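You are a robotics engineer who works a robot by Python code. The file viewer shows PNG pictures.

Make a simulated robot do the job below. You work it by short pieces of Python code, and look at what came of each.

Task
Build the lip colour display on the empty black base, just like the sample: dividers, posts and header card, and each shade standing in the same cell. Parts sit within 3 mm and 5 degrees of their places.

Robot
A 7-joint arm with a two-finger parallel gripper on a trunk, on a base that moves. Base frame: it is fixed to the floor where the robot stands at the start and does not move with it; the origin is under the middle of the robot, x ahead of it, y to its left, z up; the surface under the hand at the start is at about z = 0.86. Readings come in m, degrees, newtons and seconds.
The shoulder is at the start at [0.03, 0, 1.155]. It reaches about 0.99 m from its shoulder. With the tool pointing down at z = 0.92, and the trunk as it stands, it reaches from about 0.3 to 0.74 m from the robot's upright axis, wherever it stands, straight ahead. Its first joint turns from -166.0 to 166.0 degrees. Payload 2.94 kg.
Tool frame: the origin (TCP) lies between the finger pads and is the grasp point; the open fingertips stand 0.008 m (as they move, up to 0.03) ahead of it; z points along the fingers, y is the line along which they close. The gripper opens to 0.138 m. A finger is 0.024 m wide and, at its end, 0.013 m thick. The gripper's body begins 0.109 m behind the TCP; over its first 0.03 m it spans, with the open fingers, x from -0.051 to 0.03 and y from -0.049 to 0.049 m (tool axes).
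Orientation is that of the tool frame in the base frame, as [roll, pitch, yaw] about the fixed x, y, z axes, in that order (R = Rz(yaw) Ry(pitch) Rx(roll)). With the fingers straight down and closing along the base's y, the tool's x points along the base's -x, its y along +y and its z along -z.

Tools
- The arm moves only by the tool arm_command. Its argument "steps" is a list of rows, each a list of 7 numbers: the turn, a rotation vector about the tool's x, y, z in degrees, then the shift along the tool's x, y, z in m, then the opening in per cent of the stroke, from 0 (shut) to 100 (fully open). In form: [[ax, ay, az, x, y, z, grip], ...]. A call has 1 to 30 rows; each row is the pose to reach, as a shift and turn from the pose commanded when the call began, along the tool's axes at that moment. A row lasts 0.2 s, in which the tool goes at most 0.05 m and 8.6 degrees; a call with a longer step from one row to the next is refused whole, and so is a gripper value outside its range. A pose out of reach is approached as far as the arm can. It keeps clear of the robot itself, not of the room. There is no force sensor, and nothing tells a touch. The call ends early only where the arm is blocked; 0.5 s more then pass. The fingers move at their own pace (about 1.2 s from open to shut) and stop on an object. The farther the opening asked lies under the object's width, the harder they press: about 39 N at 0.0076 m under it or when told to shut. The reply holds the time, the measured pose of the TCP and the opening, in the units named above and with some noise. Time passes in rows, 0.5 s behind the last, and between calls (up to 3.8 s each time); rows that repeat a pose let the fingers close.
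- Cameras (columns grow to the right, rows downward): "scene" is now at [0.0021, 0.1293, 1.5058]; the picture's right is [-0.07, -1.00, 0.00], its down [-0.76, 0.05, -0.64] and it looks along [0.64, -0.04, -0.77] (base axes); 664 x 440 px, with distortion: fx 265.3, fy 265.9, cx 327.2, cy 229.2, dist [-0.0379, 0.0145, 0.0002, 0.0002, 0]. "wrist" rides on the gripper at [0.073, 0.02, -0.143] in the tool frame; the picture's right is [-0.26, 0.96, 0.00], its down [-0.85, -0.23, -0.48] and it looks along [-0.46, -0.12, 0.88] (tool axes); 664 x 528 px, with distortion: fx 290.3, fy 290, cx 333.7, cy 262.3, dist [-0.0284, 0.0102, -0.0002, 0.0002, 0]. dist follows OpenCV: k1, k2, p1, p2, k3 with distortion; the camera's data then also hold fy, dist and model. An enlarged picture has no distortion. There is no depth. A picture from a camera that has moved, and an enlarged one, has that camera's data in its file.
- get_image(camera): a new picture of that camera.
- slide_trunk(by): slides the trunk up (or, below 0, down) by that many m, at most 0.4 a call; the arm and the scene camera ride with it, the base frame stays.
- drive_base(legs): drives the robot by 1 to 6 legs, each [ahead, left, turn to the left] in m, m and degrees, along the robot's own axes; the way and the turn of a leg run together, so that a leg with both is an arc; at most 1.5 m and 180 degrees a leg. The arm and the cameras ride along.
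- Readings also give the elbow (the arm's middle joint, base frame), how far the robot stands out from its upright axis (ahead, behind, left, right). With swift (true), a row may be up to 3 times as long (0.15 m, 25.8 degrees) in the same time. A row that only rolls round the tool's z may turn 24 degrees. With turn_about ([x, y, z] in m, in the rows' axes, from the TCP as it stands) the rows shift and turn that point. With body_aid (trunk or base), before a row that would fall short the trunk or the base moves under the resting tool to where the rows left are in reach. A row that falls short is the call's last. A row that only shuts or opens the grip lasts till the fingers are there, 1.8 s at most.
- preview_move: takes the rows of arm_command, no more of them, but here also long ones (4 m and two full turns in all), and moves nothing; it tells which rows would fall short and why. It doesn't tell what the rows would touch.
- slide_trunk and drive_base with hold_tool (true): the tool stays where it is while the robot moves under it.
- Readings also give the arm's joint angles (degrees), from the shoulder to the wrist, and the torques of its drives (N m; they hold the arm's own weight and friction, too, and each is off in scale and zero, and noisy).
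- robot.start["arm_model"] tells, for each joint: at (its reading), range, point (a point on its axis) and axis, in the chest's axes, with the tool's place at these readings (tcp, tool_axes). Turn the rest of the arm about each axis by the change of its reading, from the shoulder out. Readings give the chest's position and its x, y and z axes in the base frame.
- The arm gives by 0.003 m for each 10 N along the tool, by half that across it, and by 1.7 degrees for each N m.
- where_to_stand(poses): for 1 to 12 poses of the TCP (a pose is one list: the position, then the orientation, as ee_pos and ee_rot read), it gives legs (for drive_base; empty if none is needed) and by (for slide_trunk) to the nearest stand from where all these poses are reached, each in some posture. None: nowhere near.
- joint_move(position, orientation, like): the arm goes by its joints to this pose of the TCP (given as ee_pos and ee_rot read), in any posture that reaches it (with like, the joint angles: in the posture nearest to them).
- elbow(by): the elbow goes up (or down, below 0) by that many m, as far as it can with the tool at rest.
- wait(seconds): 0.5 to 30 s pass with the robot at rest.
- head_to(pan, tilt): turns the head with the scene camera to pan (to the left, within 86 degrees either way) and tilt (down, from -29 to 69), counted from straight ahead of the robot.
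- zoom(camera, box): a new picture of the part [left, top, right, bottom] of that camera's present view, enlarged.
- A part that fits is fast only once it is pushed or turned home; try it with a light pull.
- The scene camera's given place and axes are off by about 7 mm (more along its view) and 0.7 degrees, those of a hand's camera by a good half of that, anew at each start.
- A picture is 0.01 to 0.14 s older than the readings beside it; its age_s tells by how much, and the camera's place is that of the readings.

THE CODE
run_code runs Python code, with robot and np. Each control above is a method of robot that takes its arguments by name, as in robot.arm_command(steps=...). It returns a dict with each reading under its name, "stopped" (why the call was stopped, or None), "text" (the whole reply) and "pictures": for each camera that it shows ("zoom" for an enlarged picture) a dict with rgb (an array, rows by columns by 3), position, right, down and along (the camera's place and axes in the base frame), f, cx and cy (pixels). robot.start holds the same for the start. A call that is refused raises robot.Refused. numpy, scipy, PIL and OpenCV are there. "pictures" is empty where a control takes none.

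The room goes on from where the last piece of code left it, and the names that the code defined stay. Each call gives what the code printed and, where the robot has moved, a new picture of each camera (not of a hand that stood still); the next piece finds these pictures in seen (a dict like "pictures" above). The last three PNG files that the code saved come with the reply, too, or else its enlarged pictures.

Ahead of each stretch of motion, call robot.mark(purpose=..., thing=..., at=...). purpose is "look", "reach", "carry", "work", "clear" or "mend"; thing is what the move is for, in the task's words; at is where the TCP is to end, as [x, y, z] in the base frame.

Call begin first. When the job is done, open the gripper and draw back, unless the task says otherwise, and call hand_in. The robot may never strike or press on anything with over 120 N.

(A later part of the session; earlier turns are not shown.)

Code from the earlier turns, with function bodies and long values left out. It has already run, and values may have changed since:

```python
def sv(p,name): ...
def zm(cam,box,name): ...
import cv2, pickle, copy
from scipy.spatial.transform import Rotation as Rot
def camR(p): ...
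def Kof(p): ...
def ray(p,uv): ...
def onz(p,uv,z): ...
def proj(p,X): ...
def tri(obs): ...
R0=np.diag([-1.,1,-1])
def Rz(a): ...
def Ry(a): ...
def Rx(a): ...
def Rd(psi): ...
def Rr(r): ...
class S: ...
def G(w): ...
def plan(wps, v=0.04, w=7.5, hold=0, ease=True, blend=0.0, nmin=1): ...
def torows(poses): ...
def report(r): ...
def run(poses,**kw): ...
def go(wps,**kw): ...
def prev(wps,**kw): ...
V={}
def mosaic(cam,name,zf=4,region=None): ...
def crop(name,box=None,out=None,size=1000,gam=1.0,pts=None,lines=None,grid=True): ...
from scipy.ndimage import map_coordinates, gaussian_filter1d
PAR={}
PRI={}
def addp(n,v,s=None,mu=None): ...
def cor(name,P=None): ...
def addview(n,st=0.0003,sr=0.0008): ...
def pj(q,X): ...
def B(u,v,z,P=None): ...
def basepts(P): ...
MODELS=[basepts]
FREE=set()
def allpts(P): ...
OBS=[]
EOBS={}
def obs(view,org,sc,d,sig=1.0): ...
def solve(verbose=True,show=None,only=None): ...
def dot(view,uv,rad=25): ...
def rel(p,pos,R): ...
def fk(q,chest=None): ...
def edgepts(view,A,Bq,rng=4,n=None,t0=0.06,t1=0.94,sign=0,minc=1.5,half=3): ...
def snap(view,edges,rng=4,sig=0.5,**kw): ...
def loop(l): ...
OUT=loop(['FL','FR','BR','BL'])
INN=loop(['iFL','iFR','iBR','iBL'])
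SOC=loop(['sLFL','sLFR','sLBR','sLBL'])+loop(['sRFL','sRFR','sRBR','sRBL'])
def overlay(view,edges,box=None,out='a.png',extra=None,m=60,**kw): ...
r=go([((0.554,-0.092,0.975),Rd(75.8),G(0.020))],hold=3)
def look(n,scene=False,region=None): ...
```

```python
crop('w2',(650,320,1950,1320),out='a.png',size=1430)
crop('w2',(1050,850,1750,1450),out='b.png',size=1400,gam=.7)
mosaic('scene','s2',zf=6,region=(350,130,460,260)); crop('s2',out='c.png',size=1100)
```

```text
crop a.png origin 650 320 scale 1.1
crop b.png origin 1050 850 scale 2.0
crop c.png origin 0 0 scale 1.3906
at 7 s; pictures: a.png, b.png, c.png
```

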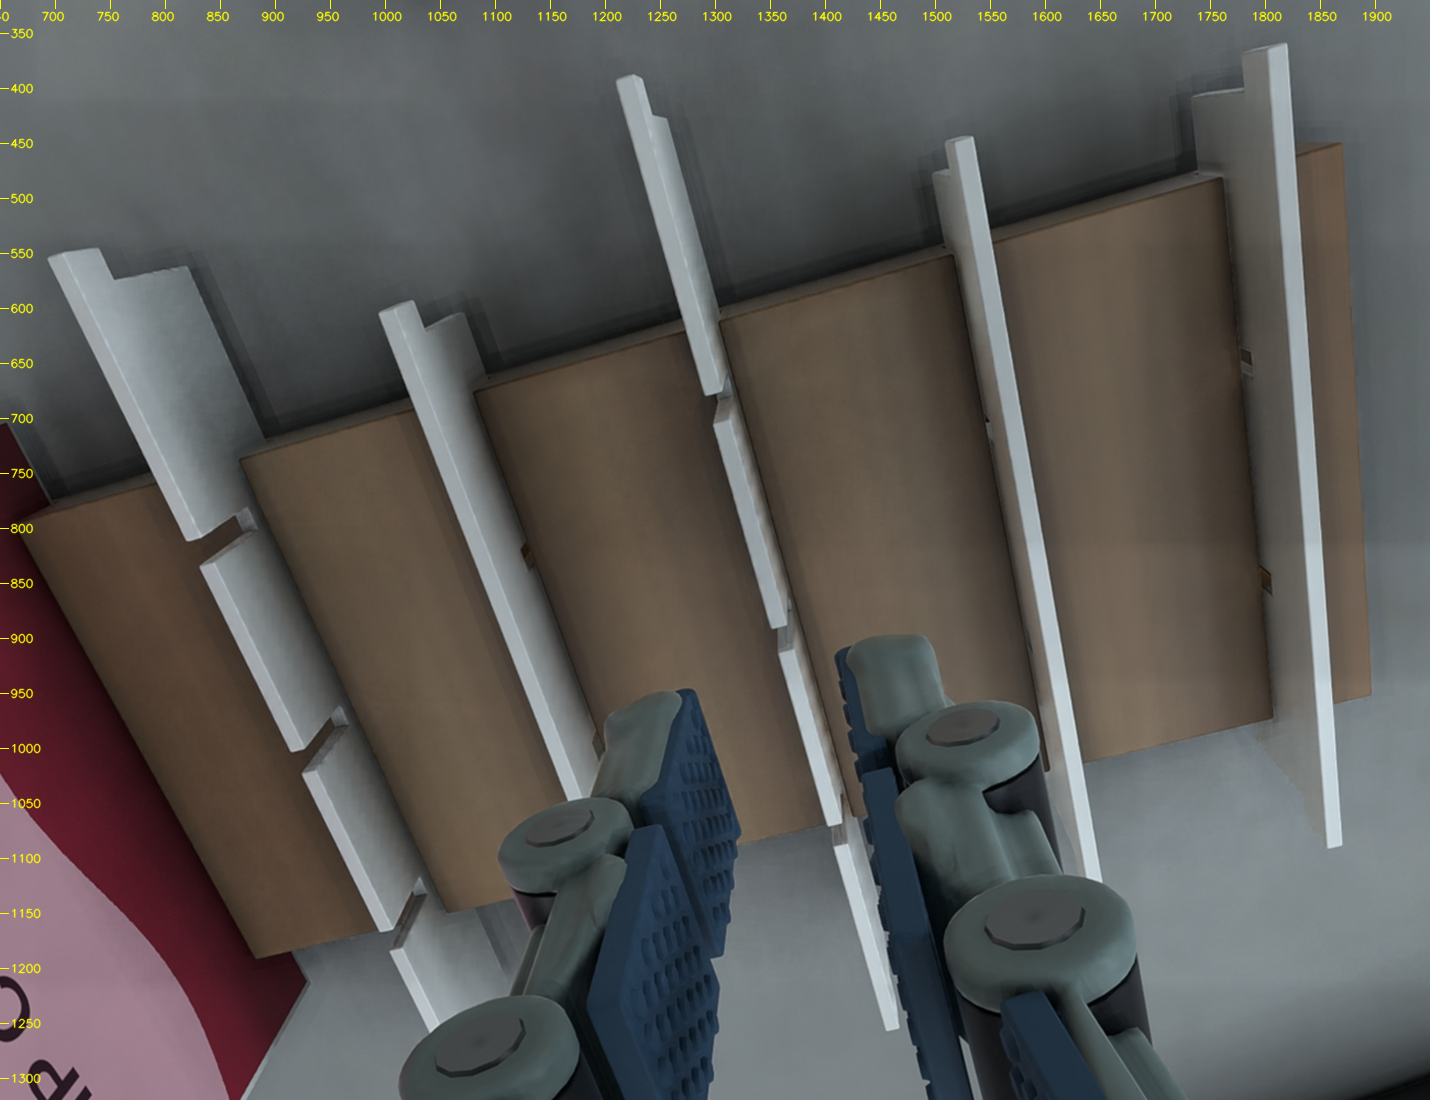

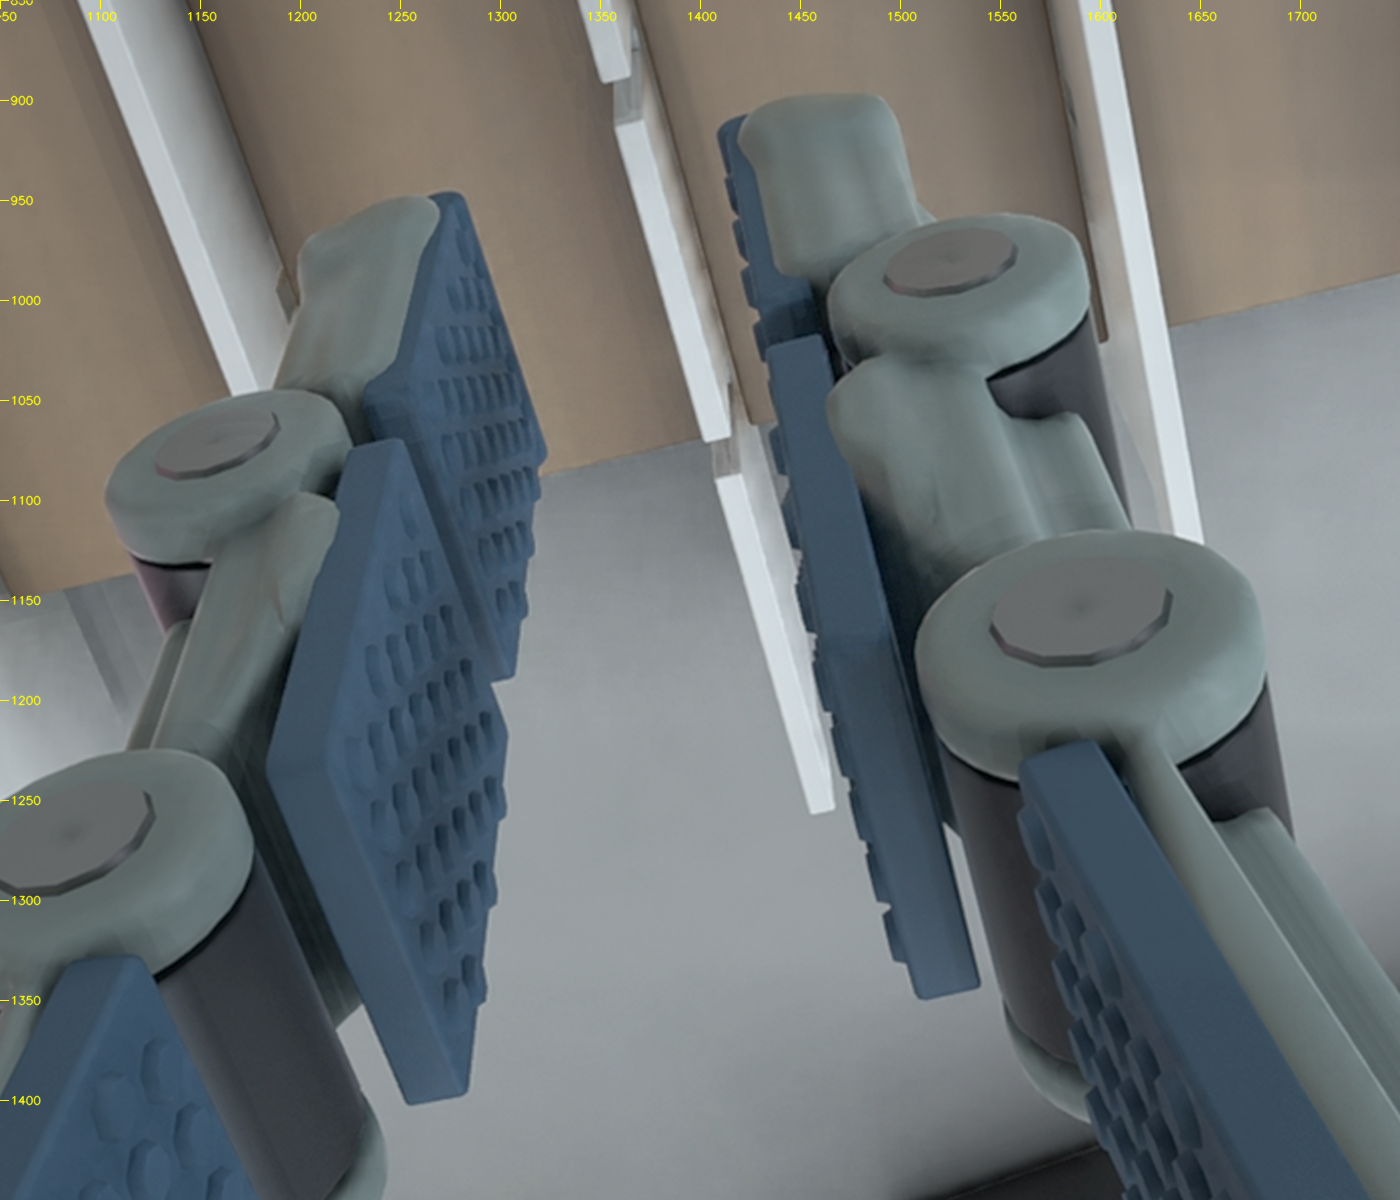

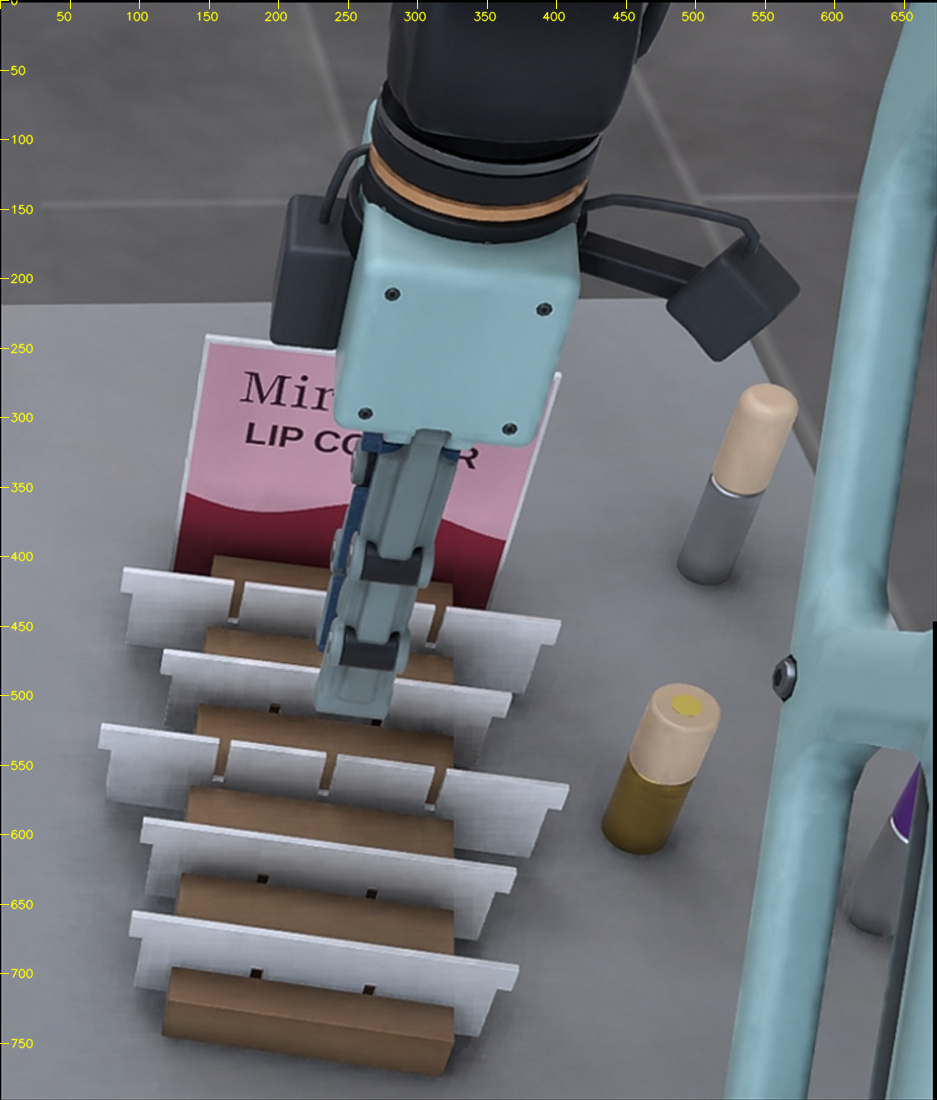

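```python
TN_t=np.array([0.073,0.020,-0.1432]); TN_R=Rot.from_rotvec([-19.97,-26.04,102.70],degrees=True).as_matrix()
def toolpose(p):
    p=V[p] if isinstance(p,str) else p
    R=camR(p)@TN_R.T; return p['position']-R@TN_t,R
def tcam(view,P=None):
    # the corrected camera, in the tool frame
    P=P or PAR; p=V[view] if isinstance(view,str) else view
    t=np.array([P['wrist_t'+a] for a in 'xyz']); rv=np.array([P['wrist_r'+a] for a in 'xyz'])
    R=TN_R@Rot.from_rotvec(rv).as_matrix(); q=dict(p); q.update(position=TN_t+TN_R@t,R=R,right=R[:,0],down=R[:,1],along=R[:,2]); return q
def onplane(q,uv,n,d):
    v=ray(q,uv); n=np.array(n,float); o=q['position']; return o+v*(d-o@n)/(v@n)
obs('w2',(650,320),1.1,dict(d0R=(1268,48),d0L=(1327,849),d1R=(957,138),d2R=(616,79),d2L=(886,1031),d3R=(379,311),d4R=(48,258),rFR=(1341,143),rFL=(1371,695)),1.2)
obs('w2',(0,0),.4795,dict(cR=(23,434),cL=(329,792),FR=(1021,657),BR=(725,752),bFR=(979,608),bBR=(718,701)),2.5)
c,a=dot('w2',np.array([436,53])/.4795,75); obs('w2',(0,0),1,{'nudeG':c},1.5); print(c,a)
solve(False)
snap('w2',[('FR','FL'),('iFR','iFL')]+SOC[4:],rng=4)
solve(show=lambda n:n[:-2] not in FREE and n[:3]!='w1_')
D=allpts(PAR)
for n in sorted(FREE): print(n,D[n])
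q=tcam('w2')
for n,uv,y in [('tip+x',(462,193),-.0105),('tip-x',(548,455),-.0105),('base+x',(398,372),-.0105),('base-x',(515,677),-.0105),('mid base+x',(330,765),-.0105),('mid base-x',(468,1093),-.0105)]:
    print(n,onplane(q,np.array([1050,850])+np.array(uv)/2,(0,1,0),y))
q=tcam('w0')
for n,uv,y in [('tip+x',(541,160),-.0695),('tip-x',(658,370),-.0695),('base+x',(372,375),-.0695),('base-x',(520,606),-.0695)]:
    print(n,onplane(q,np.array([540,1000])+np.array(uv)/1.6,(0,1,0),y))
print(toolpose('w2'))
```

```text
[909.0382 109.5869] 7460
w2 snapped ['FR-FL', 'iFR-iFL', 'sRFL-sRFR', 'sRFR-sRBR', 'sRBR-sRBL', 'sRBL-sRFL']
rms pts 0.47257813158527007
rms edges 0.8330844008817977
  big w1 fBR [-2.8083 -0.2855]
wrist_tx -0.0005±0.0010; wrist_rx 0.0023±0.0011; wrist_ty -0.0030±0.0023; wrist_ry 0.0029±0.0015; wrist_tz 0.0009±0.0040; wrist_rz -0.0003±0.0023; wrist_f -0.0001±0.0005; scene_tx -0.0092±0.0022; scene_rx 0.0185±0.0017; scene_ty -0.0004±0.0033; scene_ry -0.0039±0.0022; scene_tz -0.0104±0.0037; scene_rz 0.0006±0.0020; scene_f -0.0000±0.0005; bx 0.5225±0.0006; by 0.1918±0.0006; byaw -3.1578±0.1440; bz 0.9036±0.0046; zt 0.8642±0.0046; bf 0.0678±0.0001; bb 0.0959±0.0002; bw 0.0917±0.0002; iu 0.0588±0.0001; iv 0.0787±0.0002; su 0.0812±0.0002; sv 0.0750±0.0001; shu 0.0076±0.0000; shv 0.0107±0.0000; nu 0.0187±1.0000; nv 0.0400±1.0000; nw 0.0022±1.0000; nd 0.0050±1.0000; zf 0.8752±0.0046; w0_tx 0.0002±0.0003; w0_rx 0.0006±0.0008; w0_ty 0.0001±0.0003; w0_ry -0.0009±0.0008; w0_tz 0.0001±0.0003; w0_rz 0.0002±0.0006; w1b_tx -0.0002±0.0003; w1b_rx -0.0003±0.0007; w1b_ty -0.0001±0.0003; w1b_ry 0.0003±0.0007; w1b_tz 0.0001±0.0002; w1b_rz -0.0005±0.0006; w2_tx 0.0001±0.0003; w2_rx -0.0005±0.0008; w2_ty 0.0001±0.0003; w2_ry -0.0004±0.0008; w2_tz -0.0003±0.0003; w2_rz 0.0003±0.0006
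cL [ 0.7008 -0.0616  0.9931]
cR [ 0.6656 -0.1928  0.9942]
d0L [ 0.4841 -0.0064  0.9075]
d0R [ 0.4503 -0.1362  0.9081]
d0b [ 0.4803 -0.0103  0.8688]
d1L [ 0.5275 -0.0178  0.9073]
d1R [ 0.4934 -0.1476  0.9081]
d1b [ 0.5238 -0.0216  0.8688]
d2L [ 0.5762 -0.0096  0.9073]
d2R [ 0.5323 -0.1782  0.9082]
d2b [ 0.5722 -0.0136  0.8685]
d3L [ 0.615  -0.0404  0.9069]
d3R [ 0.5807 -0.1702  0.908 ]
d3b [ 0.6125 -0.0457  0.8659]
d4L [ 0.6629 -0.0322  0.9078]
d4R [ 0.619  -0.2005  0.9086]
d4b [ 0.6604 -0.0369  0.8675]
nudeG [ 0.5467 -0.2204  0.9319]
orangeG [0.4319 0.5082 0.932 ]
pinkG [0.4502 0.3793 0.9319]
purpleG [0.5028 0.5418 0.9324]
rBL [ 0.4764 -0.0223  0.8833]
rBR [ 0.4519 -0.1193  0.8827]
rFL [ 0.4617 -0.0184  0.8836]
rFR [ 0.4367 -0.1149  0.8832]
rbFL [ 0.462  -0.0186  0.8617]
rbFR [ 0.4373 -0.1157  0.8608]
redG [0.8062 0.2344 0.9321]
smp00 [0.6247 0.5377 0.9892]
smp01 [0.6223 0.4981 0.9892]
smp03 [0.6172 0.4182 0.9895]
tip+x [ 0.0106 -0.0105  0.031 ]
tip-x [-0.0143 -0.0105  0.0313]
base+x [ 0.0157 -0.0105 -0.0107]
base-x [-0.01   -0.0105 -0.0081]
mid base+x [ 0.0151 -0.0105 -0.0512]
mid base-x [-0.0072 -0.0105 -0.0505]
tip+x [ 0.0125 -0.0695  0.0055]
tip-x [-0.0122 -0.0695  0.0061]
base+x [ 0.0132 -0.0695 -0.0281]
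base-x [-0.0107 -0.0695 -0.0278]
(array([ 0.5538, -0.0924,  0.9768]), array([[-0.2494, -0.9684, -0.0045],
       [-0.9684,  0.2494, -0.0025],
       [ 0.0036,  0.0038, -1.    ]]))
at 7 s; pictures: none, as the robot has not moved
```

```python
def actual():
    p=robot.get_image(camera='wrist')['pictures']['wrist']; return toolpose(p)
def errs(pr=True):
    p,R=actual(); S.ap,S.aR=p,R; S.ep=p-S.p; S.er=Rot.from_matrix(R@S.R.T).as_rotvec(degrees=True)
    if pr: print('   actual',p,'rot vs down',Rot.from_matrix(R@R0.T).as_euler('xyz',degrees=True).round(2),'act-cmd mm',(S.ep*1000).round(1),'deg',S.er.round(2))
    return p,R
def comp(p,R,k=1.0):
    return np.array(p)-k*S.ep, Rot.from_rotvec(-k*S.er,degrees=True).as_matrix()@R
errs()
p,R=comp((0.5528,-0.0935,0.922),Rd(75.4))
r=go([(p,R,S.g)],v=0.025,hold=2); errs()
```

```text
actual [ 0.5538 -0.0924  0.9768] rot vs down [ 0.22  0.2  75.56] act-cmd mm [-0.2 -0.4  1.8] deg [-0.14  0.26 -0.24]
t 8.2 pos [0.552, -0.0924, 0.9211] err mm [-1.   0.7  0.9] rot err [ 0.19 -0.03 -0.24] w 0.02 stop None 
   q [13.7, 39.4, 4.7, 94.8, -3.7, 45.8, -83.0] tau [0.21, -20.85, 1.41, -5.81, 0.01, -0.22, -0.09] chest [0.0, -0.0003, 1.1539]
   actual [ 0.5523 -0.0928  0.9216] rot vs down [-0.19 -0.29 75.47] act-cmd mm [-0.7  0.4  1.4] deg [ 0.09  0.01 -0.17]
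at 8 s; pictures: scene, wrist
```

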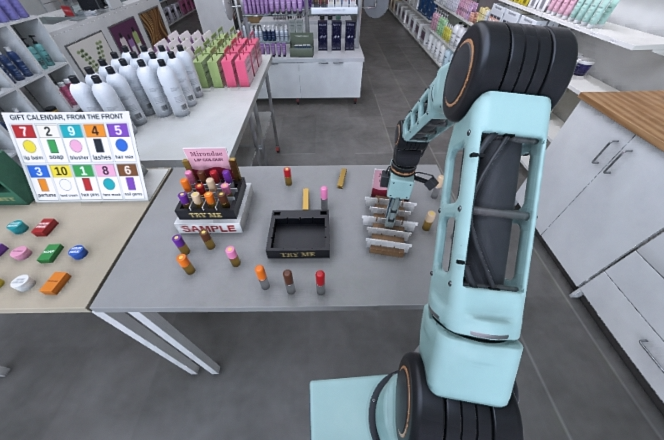

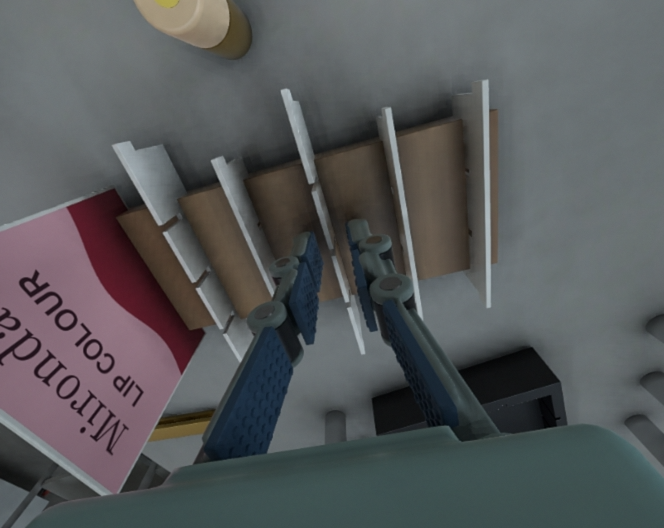

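```python
look('w3',region=(90,50,580,450))
crop('w3',out='a.png',size=1400)
mosaic('scene','s3',zf=6,region=(350,185,460,258)); crop('s3',out='c.png',size=1100)
```

```text
w3 cam rel ee (array([  73. ,   19.5, -143.9]), array([-19.9 , -25.93, 102.64])) rel cmd (array([  72.9,   20.9, -144.5]), array([-20.04, -26.12, 102.86]))
crop a.png origin 0 0 scale 0.699
crop c.png origin 0 0 scale 1.6393
at 8 s; pictures: a.png, c.png
```

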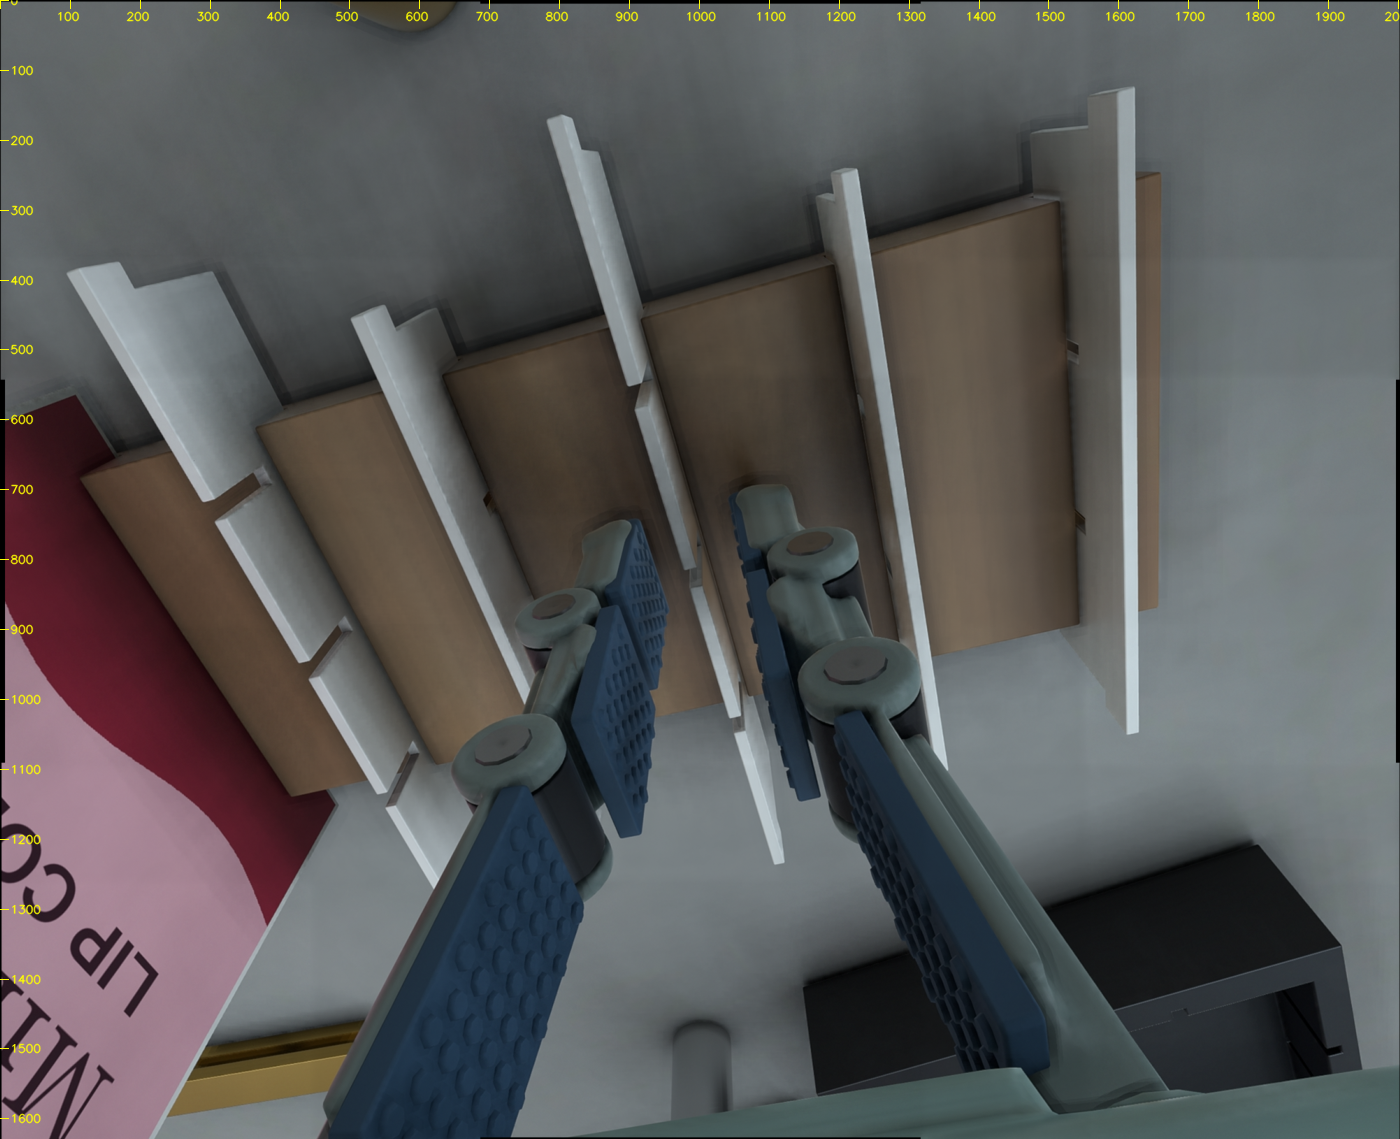

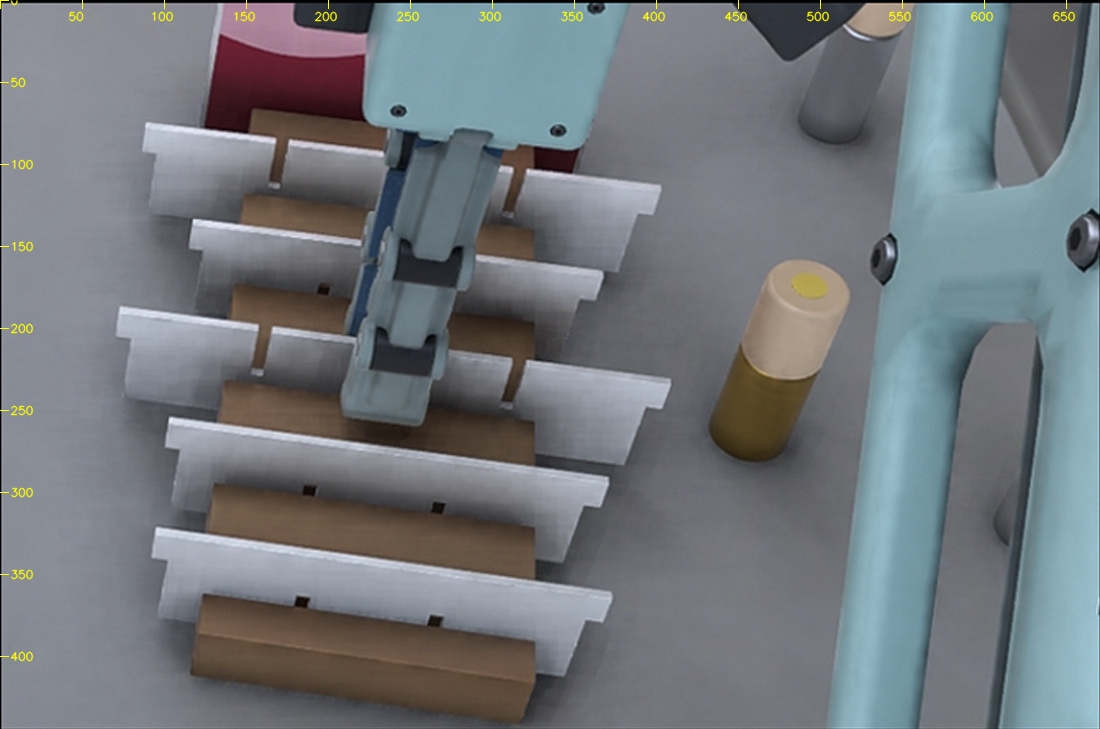

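```python
obs('w3',(0,0),.699,dict(d0R=(1117,91),d0L=(1127,735),d1R=(841,171),d2R=(547,119),d2L=(775,864),d3R=(351,319),d4R=(67,273),rFR=(1161,172),rFL=(1159,607),FR=(1341,945),bFR=(1258,845),bBR=(804,988),iFR=(1314,982)),1.5)
solve()
D=allpts(PAR); tp,tR=toolpose('w3')
print('d2 in tool',tR.T@(D['d2L']-tp),tR.T@(D['d2R']-tp))
def grip(g):
    r=robot.arm_command(steps=[[0,0,0,0,0,0,float(g)]]); S.g=g; S.last=r; report(r); return r
grip(0); errs()
```

```text
rms pts 0.48412958277379164
rms edges 0.8465052843007225
  big w1 fBR [-2.7907 -0.2894]
wrist_tx -0.0006±0.0010; wrist_rx 0.0026±0.0011; wrist_ty -0.0033±0.0023; wrist_ry 0.0026±0.0014; wrist_tz 0.0017±0.0040; wrist_rz 0.0002±0.0023; wrist_f -0.0001±0.0005; scene_tx -0.0094±0.0022; scene_rx 0.0182±0.0017; scene_ty -0.0001±0.0033; scene_ry -0.0035±0.0022; scene_tz -0.0097±0.0037; scene_rz 0.0010±0.0020; scene_f -0.0000±0.0005; bx 0.5224±0.0006; by 0.1917±0.0006; byaw -3.1922±0.1449; bz 0.9028±0.0046; zt 0.8634±0.0046; bf 0.0677±0.0001; bb 0.0959±0.0002; bw 0.0916±0.0002; iu 0.0587±0.0001; iv 0.0787±0.0001; su 0.0811±0.0002; sv 0.0749±0.0001; shu 0.0076±0.0000; shv 0.0107±0.0000; nu 0.0187±1.0000; nv 0.0400±1.0000; nw 0.0022±1.0000; nd 0.0050±1.0000; zf 0.8744±0.0046
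d2 in tool [-0.0862 -0.0021  0.0155] [ 0.0879 -0.0017  0.0137]
t 9.1 pos [0.5522, -0.0925, 0.921] err mm [-0.8  0.6  0.8] rot err [ 0.19 -0.03 -0.24] w 0.0027 stop None 
   q [13.7, 39.4, 4.7, 94.8, -3.7, 45.8, -83.0] tau [0.02, -19.65, 1.32, -6.23, 0.0, 0.04, -0.09] chest [0.0, -0.0003, 1.1539]
   actual [ 0.5525 -0.0928  0.9216] rot vs down [-0.22 -0.29 75.43] act-cmd mm [-0.4  0.3  1.3] deg [ 0.08 -0.03 -0.21]
at 9 s; pictures: scene, wrist
```

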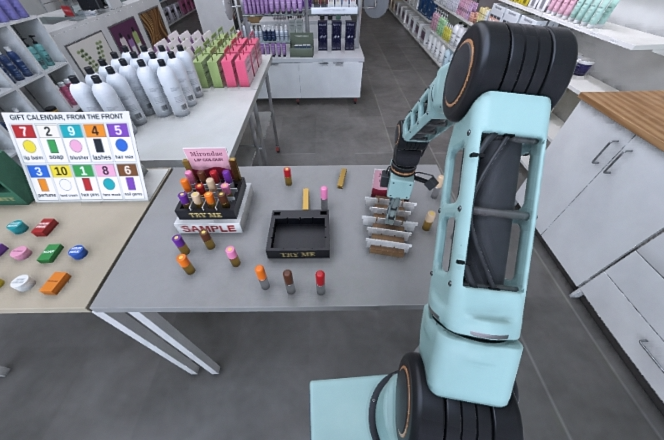

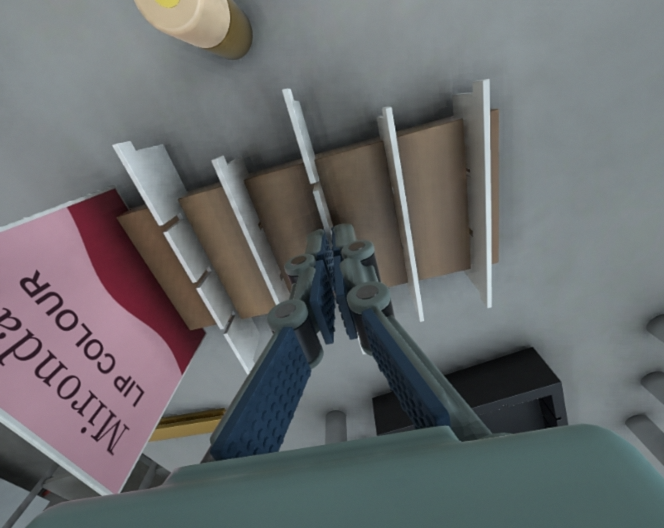

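```python
tgt=B(-0.02,0.0008,0.968)
robot.mark(purpose='carry',thing='long divider',at=[*tgt[:2],0.93])
ps=90+PAR['byaw']
r=go([(S.p+[0,0,0.03],S.R,0,0.02),(S.p+[0,0,0.06],S.R,0,0.03),((0.54,-0.03,0.99),Rd(78),0),(tgt+[0,-0.02,0.018],Rd(ps),0),(tgt,Rd(ps),0,0.02)],hold=3); errs()
look('w4',region=(90,0,600,450)); crop('w4',out='a.png',size=1400,gam=.8)
mosaic('scene','s4',zf=6,region=(245,190,355,263)); crop('s4',out='c.png',size=1100,gam=.8)
```

```text
t 12.4 pos [0.503, 0.1927, 0.9677] err mm [ 0.5 -0.9 -0.3] rot err [ 0.19 -0.11 -0.11] w 0.0027 stop None 
   q [-14.1, 32.7, 10.7, 98.0, -7.4, 49.8, -58.8] tau [-0.19, -18.41, 1.8, -6.67, -0.06, -0.04, -0.05] chest [0.0, -0.0003, 1.1536]
   actual [0.5031 0.1941 0.9678] rot vs down [-0.1  -0.07 86.75] act-cmd mm [ 0.5  0.5 -0.2] deg [ 0.07 -0.1  -0.05]
w4 cam rel ee (array([  71.3,   20. , -143.5]), array([-19.87, -25.93, 102.66])) rel cmd (array([  72.6,   19.8, -142.9]), array([-19.96, -26.19, 102.72]))
crop a.png origin 0 0 scale 0.6711
crop c.png origin 0 0 scale 1.6517
at 12 s; pictures: scene, wrist, a.png, c.png
```

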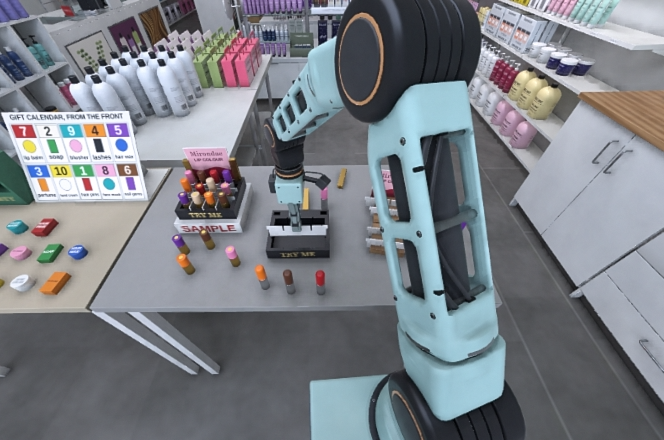

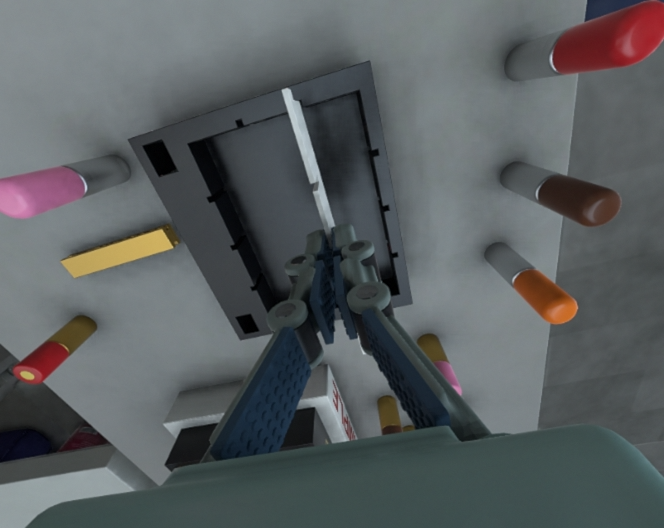

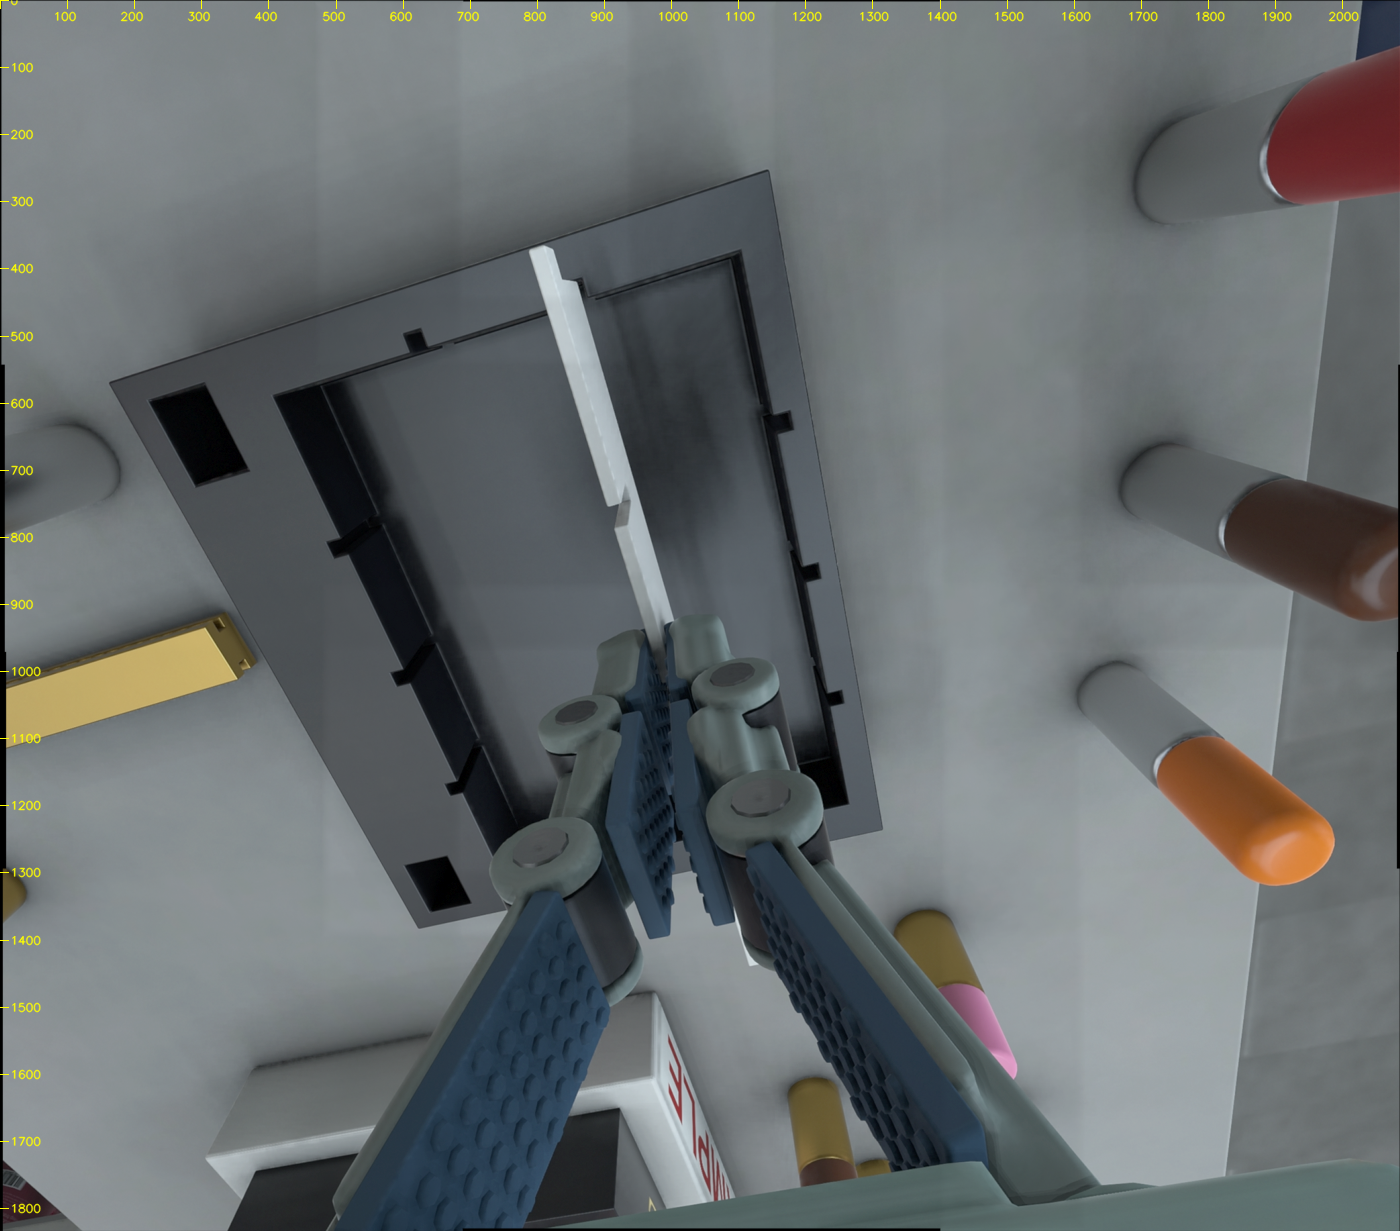

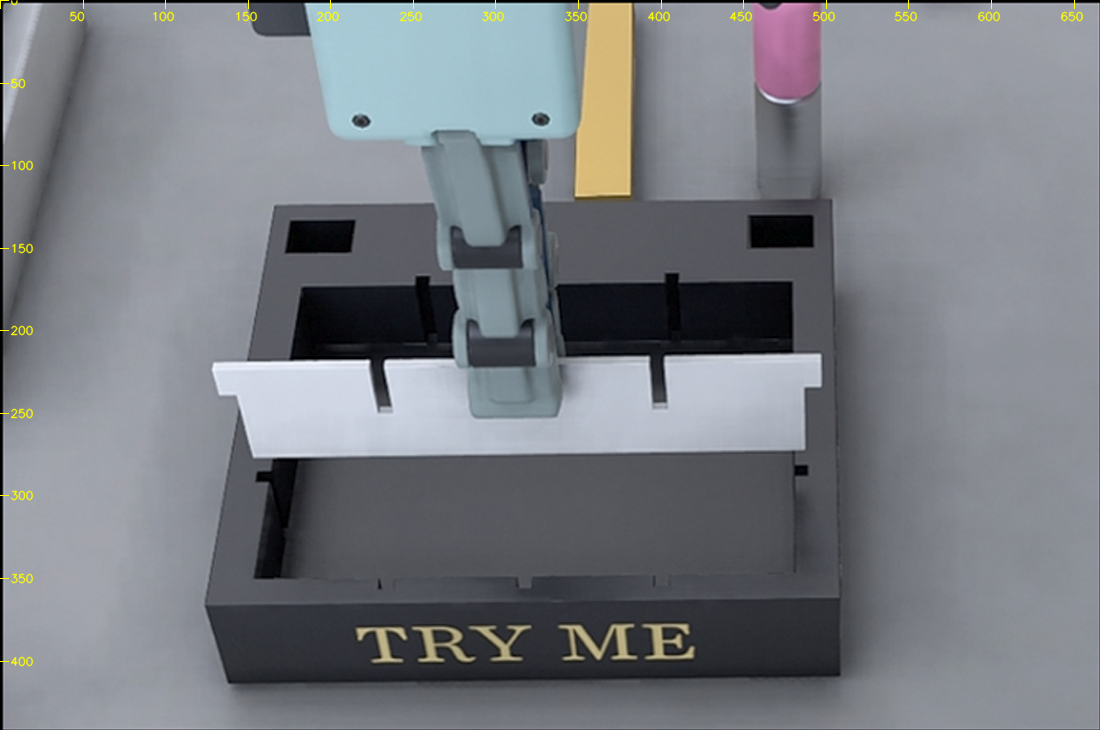

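```python
def notchpts(P):
    d={}; z=P['bz']
    for i,u in enumerate((-P['nu'],P['nu'])):
        for s,n in ((1,'L'),(-1,'R')):
            for a,m in ((-1,'F'),(1,'B')):
                d[f'n{n}{i}{m}']=B(u+a*P['nw'],s*(P['iv']+P['nd']),z,P); d[f'n{n}{i}{m}i']=B(u+a*P['nw'],s*P['iv'],z,P)
    for i,v in enumerate((P['nv'],0,-P['nv'])):
        for s,n in ((-1,'F'),(1,'B')):
            for a,m in ((1,'L'),(-1,'R')):
                d[f'n{n}{i}{m}']=B(s*(P['iu']+P['nd']),v+a*P['nw'],z,P); d[f'n{n}{i}{m}i']=B(s*P['iu'],v+a*P['nw'],z,P)
    return d
MODELS.append(notchpts); PAR['nu']=.02
def NE(*ns):
    out=[]
    for n in ns:
        a,b=('F','B') if n[0] in 'LR' else ('L','R')
        out+=[(f'n{n}{a}i',f'n{n}{a}'),(f'n{n}{a}',f'n{n}{b}'),(f'n{n}{b}',f'n{n}{b}i')]
    return out
addview('s4',0.0001,0.0002)
snap('w4',OUT+INN[:3]+SOC,rng=7); snap('s4',OUT[:1]+OUT[2:3]+[('bFL','bFR')]+SOC,rng=5); solve(False)
snap('w4',OUT+INN[:3]+SOC,rng=3); snap('w4',NE('R1','F1','F2','B0','B1','B2'),rng=4,t0=.25,t1=.75,half=2); snap('w1b',NE('R0','R1','F0','F1','F2','L0','L1'),rng=4,t0=.25,t1=.75,half=2)
solve()
overlay('w4',OUT+INN+SOC+NE('R0','R1','F0','F1','F2','B0','B1','B2','L0','L1'),gam=.6,size=1300)
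crop('w4',(720,320,1020,820),out='b.png',size=1250,gam=1.3)
crop('w4',(1000,1250,1250,1500),out='c.png',size=750,gam=1)
```

```text
w4 snapped ['FL-FR', 'FR-BR', 'BR-BL', 'iFL-iFR', 'iFR-iBR', 'iBR-iBL', 'sLFL-sLFR', 'sLFR-sLBR', 'sLBR-sLBL', 'sLBL-sLFL', 'sRFL-sRFR', 'sRFR-sRBR', 'sRBR-sRBL', 'sRBL-sRFL']
s4 snapped ['FL-FR', 'BR-BL', 'bFL-bFR', 'sLFL-sLFR', 'sLFR-sLBR', 'sLBR-sLBL', 'sLBL-sLFL', 'sRFL-sRFR', 'sRFR-sRBR', 'sRBR-sRBL', 'sRBL-sRFL']
w4 snapped ['FL-FR', 'FR-BR', 'BR-BL', 'BL-FL', 'iFL-iFR', 'iFR-iBR', 'iBR-iBL', 'sLFL-sLFR', 'sLFR-sLBR', 'sLBR-sLBL', 'sLBL-sLFL', 'sRFL-sRFR', 'sRFR-sRBR', 'sRBR-sRBL', 'sRBL-sRFL']
w4 snapped ['nF1Li-nF1L', 'nF1R-nF1Ri', 'nF2Li-nF2L', 'nF2R-nF2Ri', 'nB0Li-nB0L', 'nB0L-nB0R', 'nB0R-nB0Ri', 'nB1Li-nB1L', 'nB1L-nB1R', 'nB1R-nB1Ri', 'nB2Li-nB2L', 'nB2L-nB2R', 'nB2R-nB2Ri']
w1b snapped ['nR0F-nR0B', 'nR1F-nR1B', 'nF0Li-nF0L', 'nF0L-nF0R', 'nF0R-nF0Ri', 'nF1Li-nF1L', 'nF1R-nF1Ri', 'nF2Li-nF2L', 'nF2R-nF2Ri', 'nL0F-nL0B', 'nL0B-nL0Bi', 'nL1F-nL1B']
rms pts 0.5161345637709347
rms edges 0.793728090084497
  big w1 fBR [-2.9883 -0.2943]
  bigE ('s4', 'sRBL', 'sRFL') [-0.4585 -1.3405]
wrist_tx 0.0001±0.0005; wrist_rx 0.0021±0.0007; wrist_ty -0.0032±0.0022; wrist_ry 0.0016±0.0009; wrist_tz 0.0017±0.0040; wrist_rz 0.0017±0.0012; wrist_f -0.0001±0.0005; scene_tx -0.0108±0.0014; scene_rx 0.0185±0.0013; scene_ty 0.0001±0.0031; scene_ry -0.0022±0.0016; scene_tz -0.0094±0.0036; scene_rz 0.0022±0.0011; scene_f 0.0000±0.0005; bx 0.5227±0.0003; by 0.1920±0.0003; byaw -3.2868±0.0740; bz 0.9029±0.0046; zt 0.8635±0.0046; bf 0.0678±0.0001; bb 0.0958±0.0001; bw 0.0915±0.0001; iu 0.0588±0.0001; iv 0.0787±0.0001; su 0.0810±0.0001; sv 0.0749±0.0001; shu 0.0076±0.0000; shv 0.0108±0.0000; nu 0.0198±0.0001; nv 0.0399±0.0001; nw 0.0024±0.0000; nd 0.0042±0.0000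; zf 0.8744±0.0046
crop a.png origin 102 193 scale 1.0204
crop b.png origin 720 320 scale 2.5
crop c.png origin 1000 1250 scale 3.0
at 12 s; pictures: a.png, b.png, c.png
```

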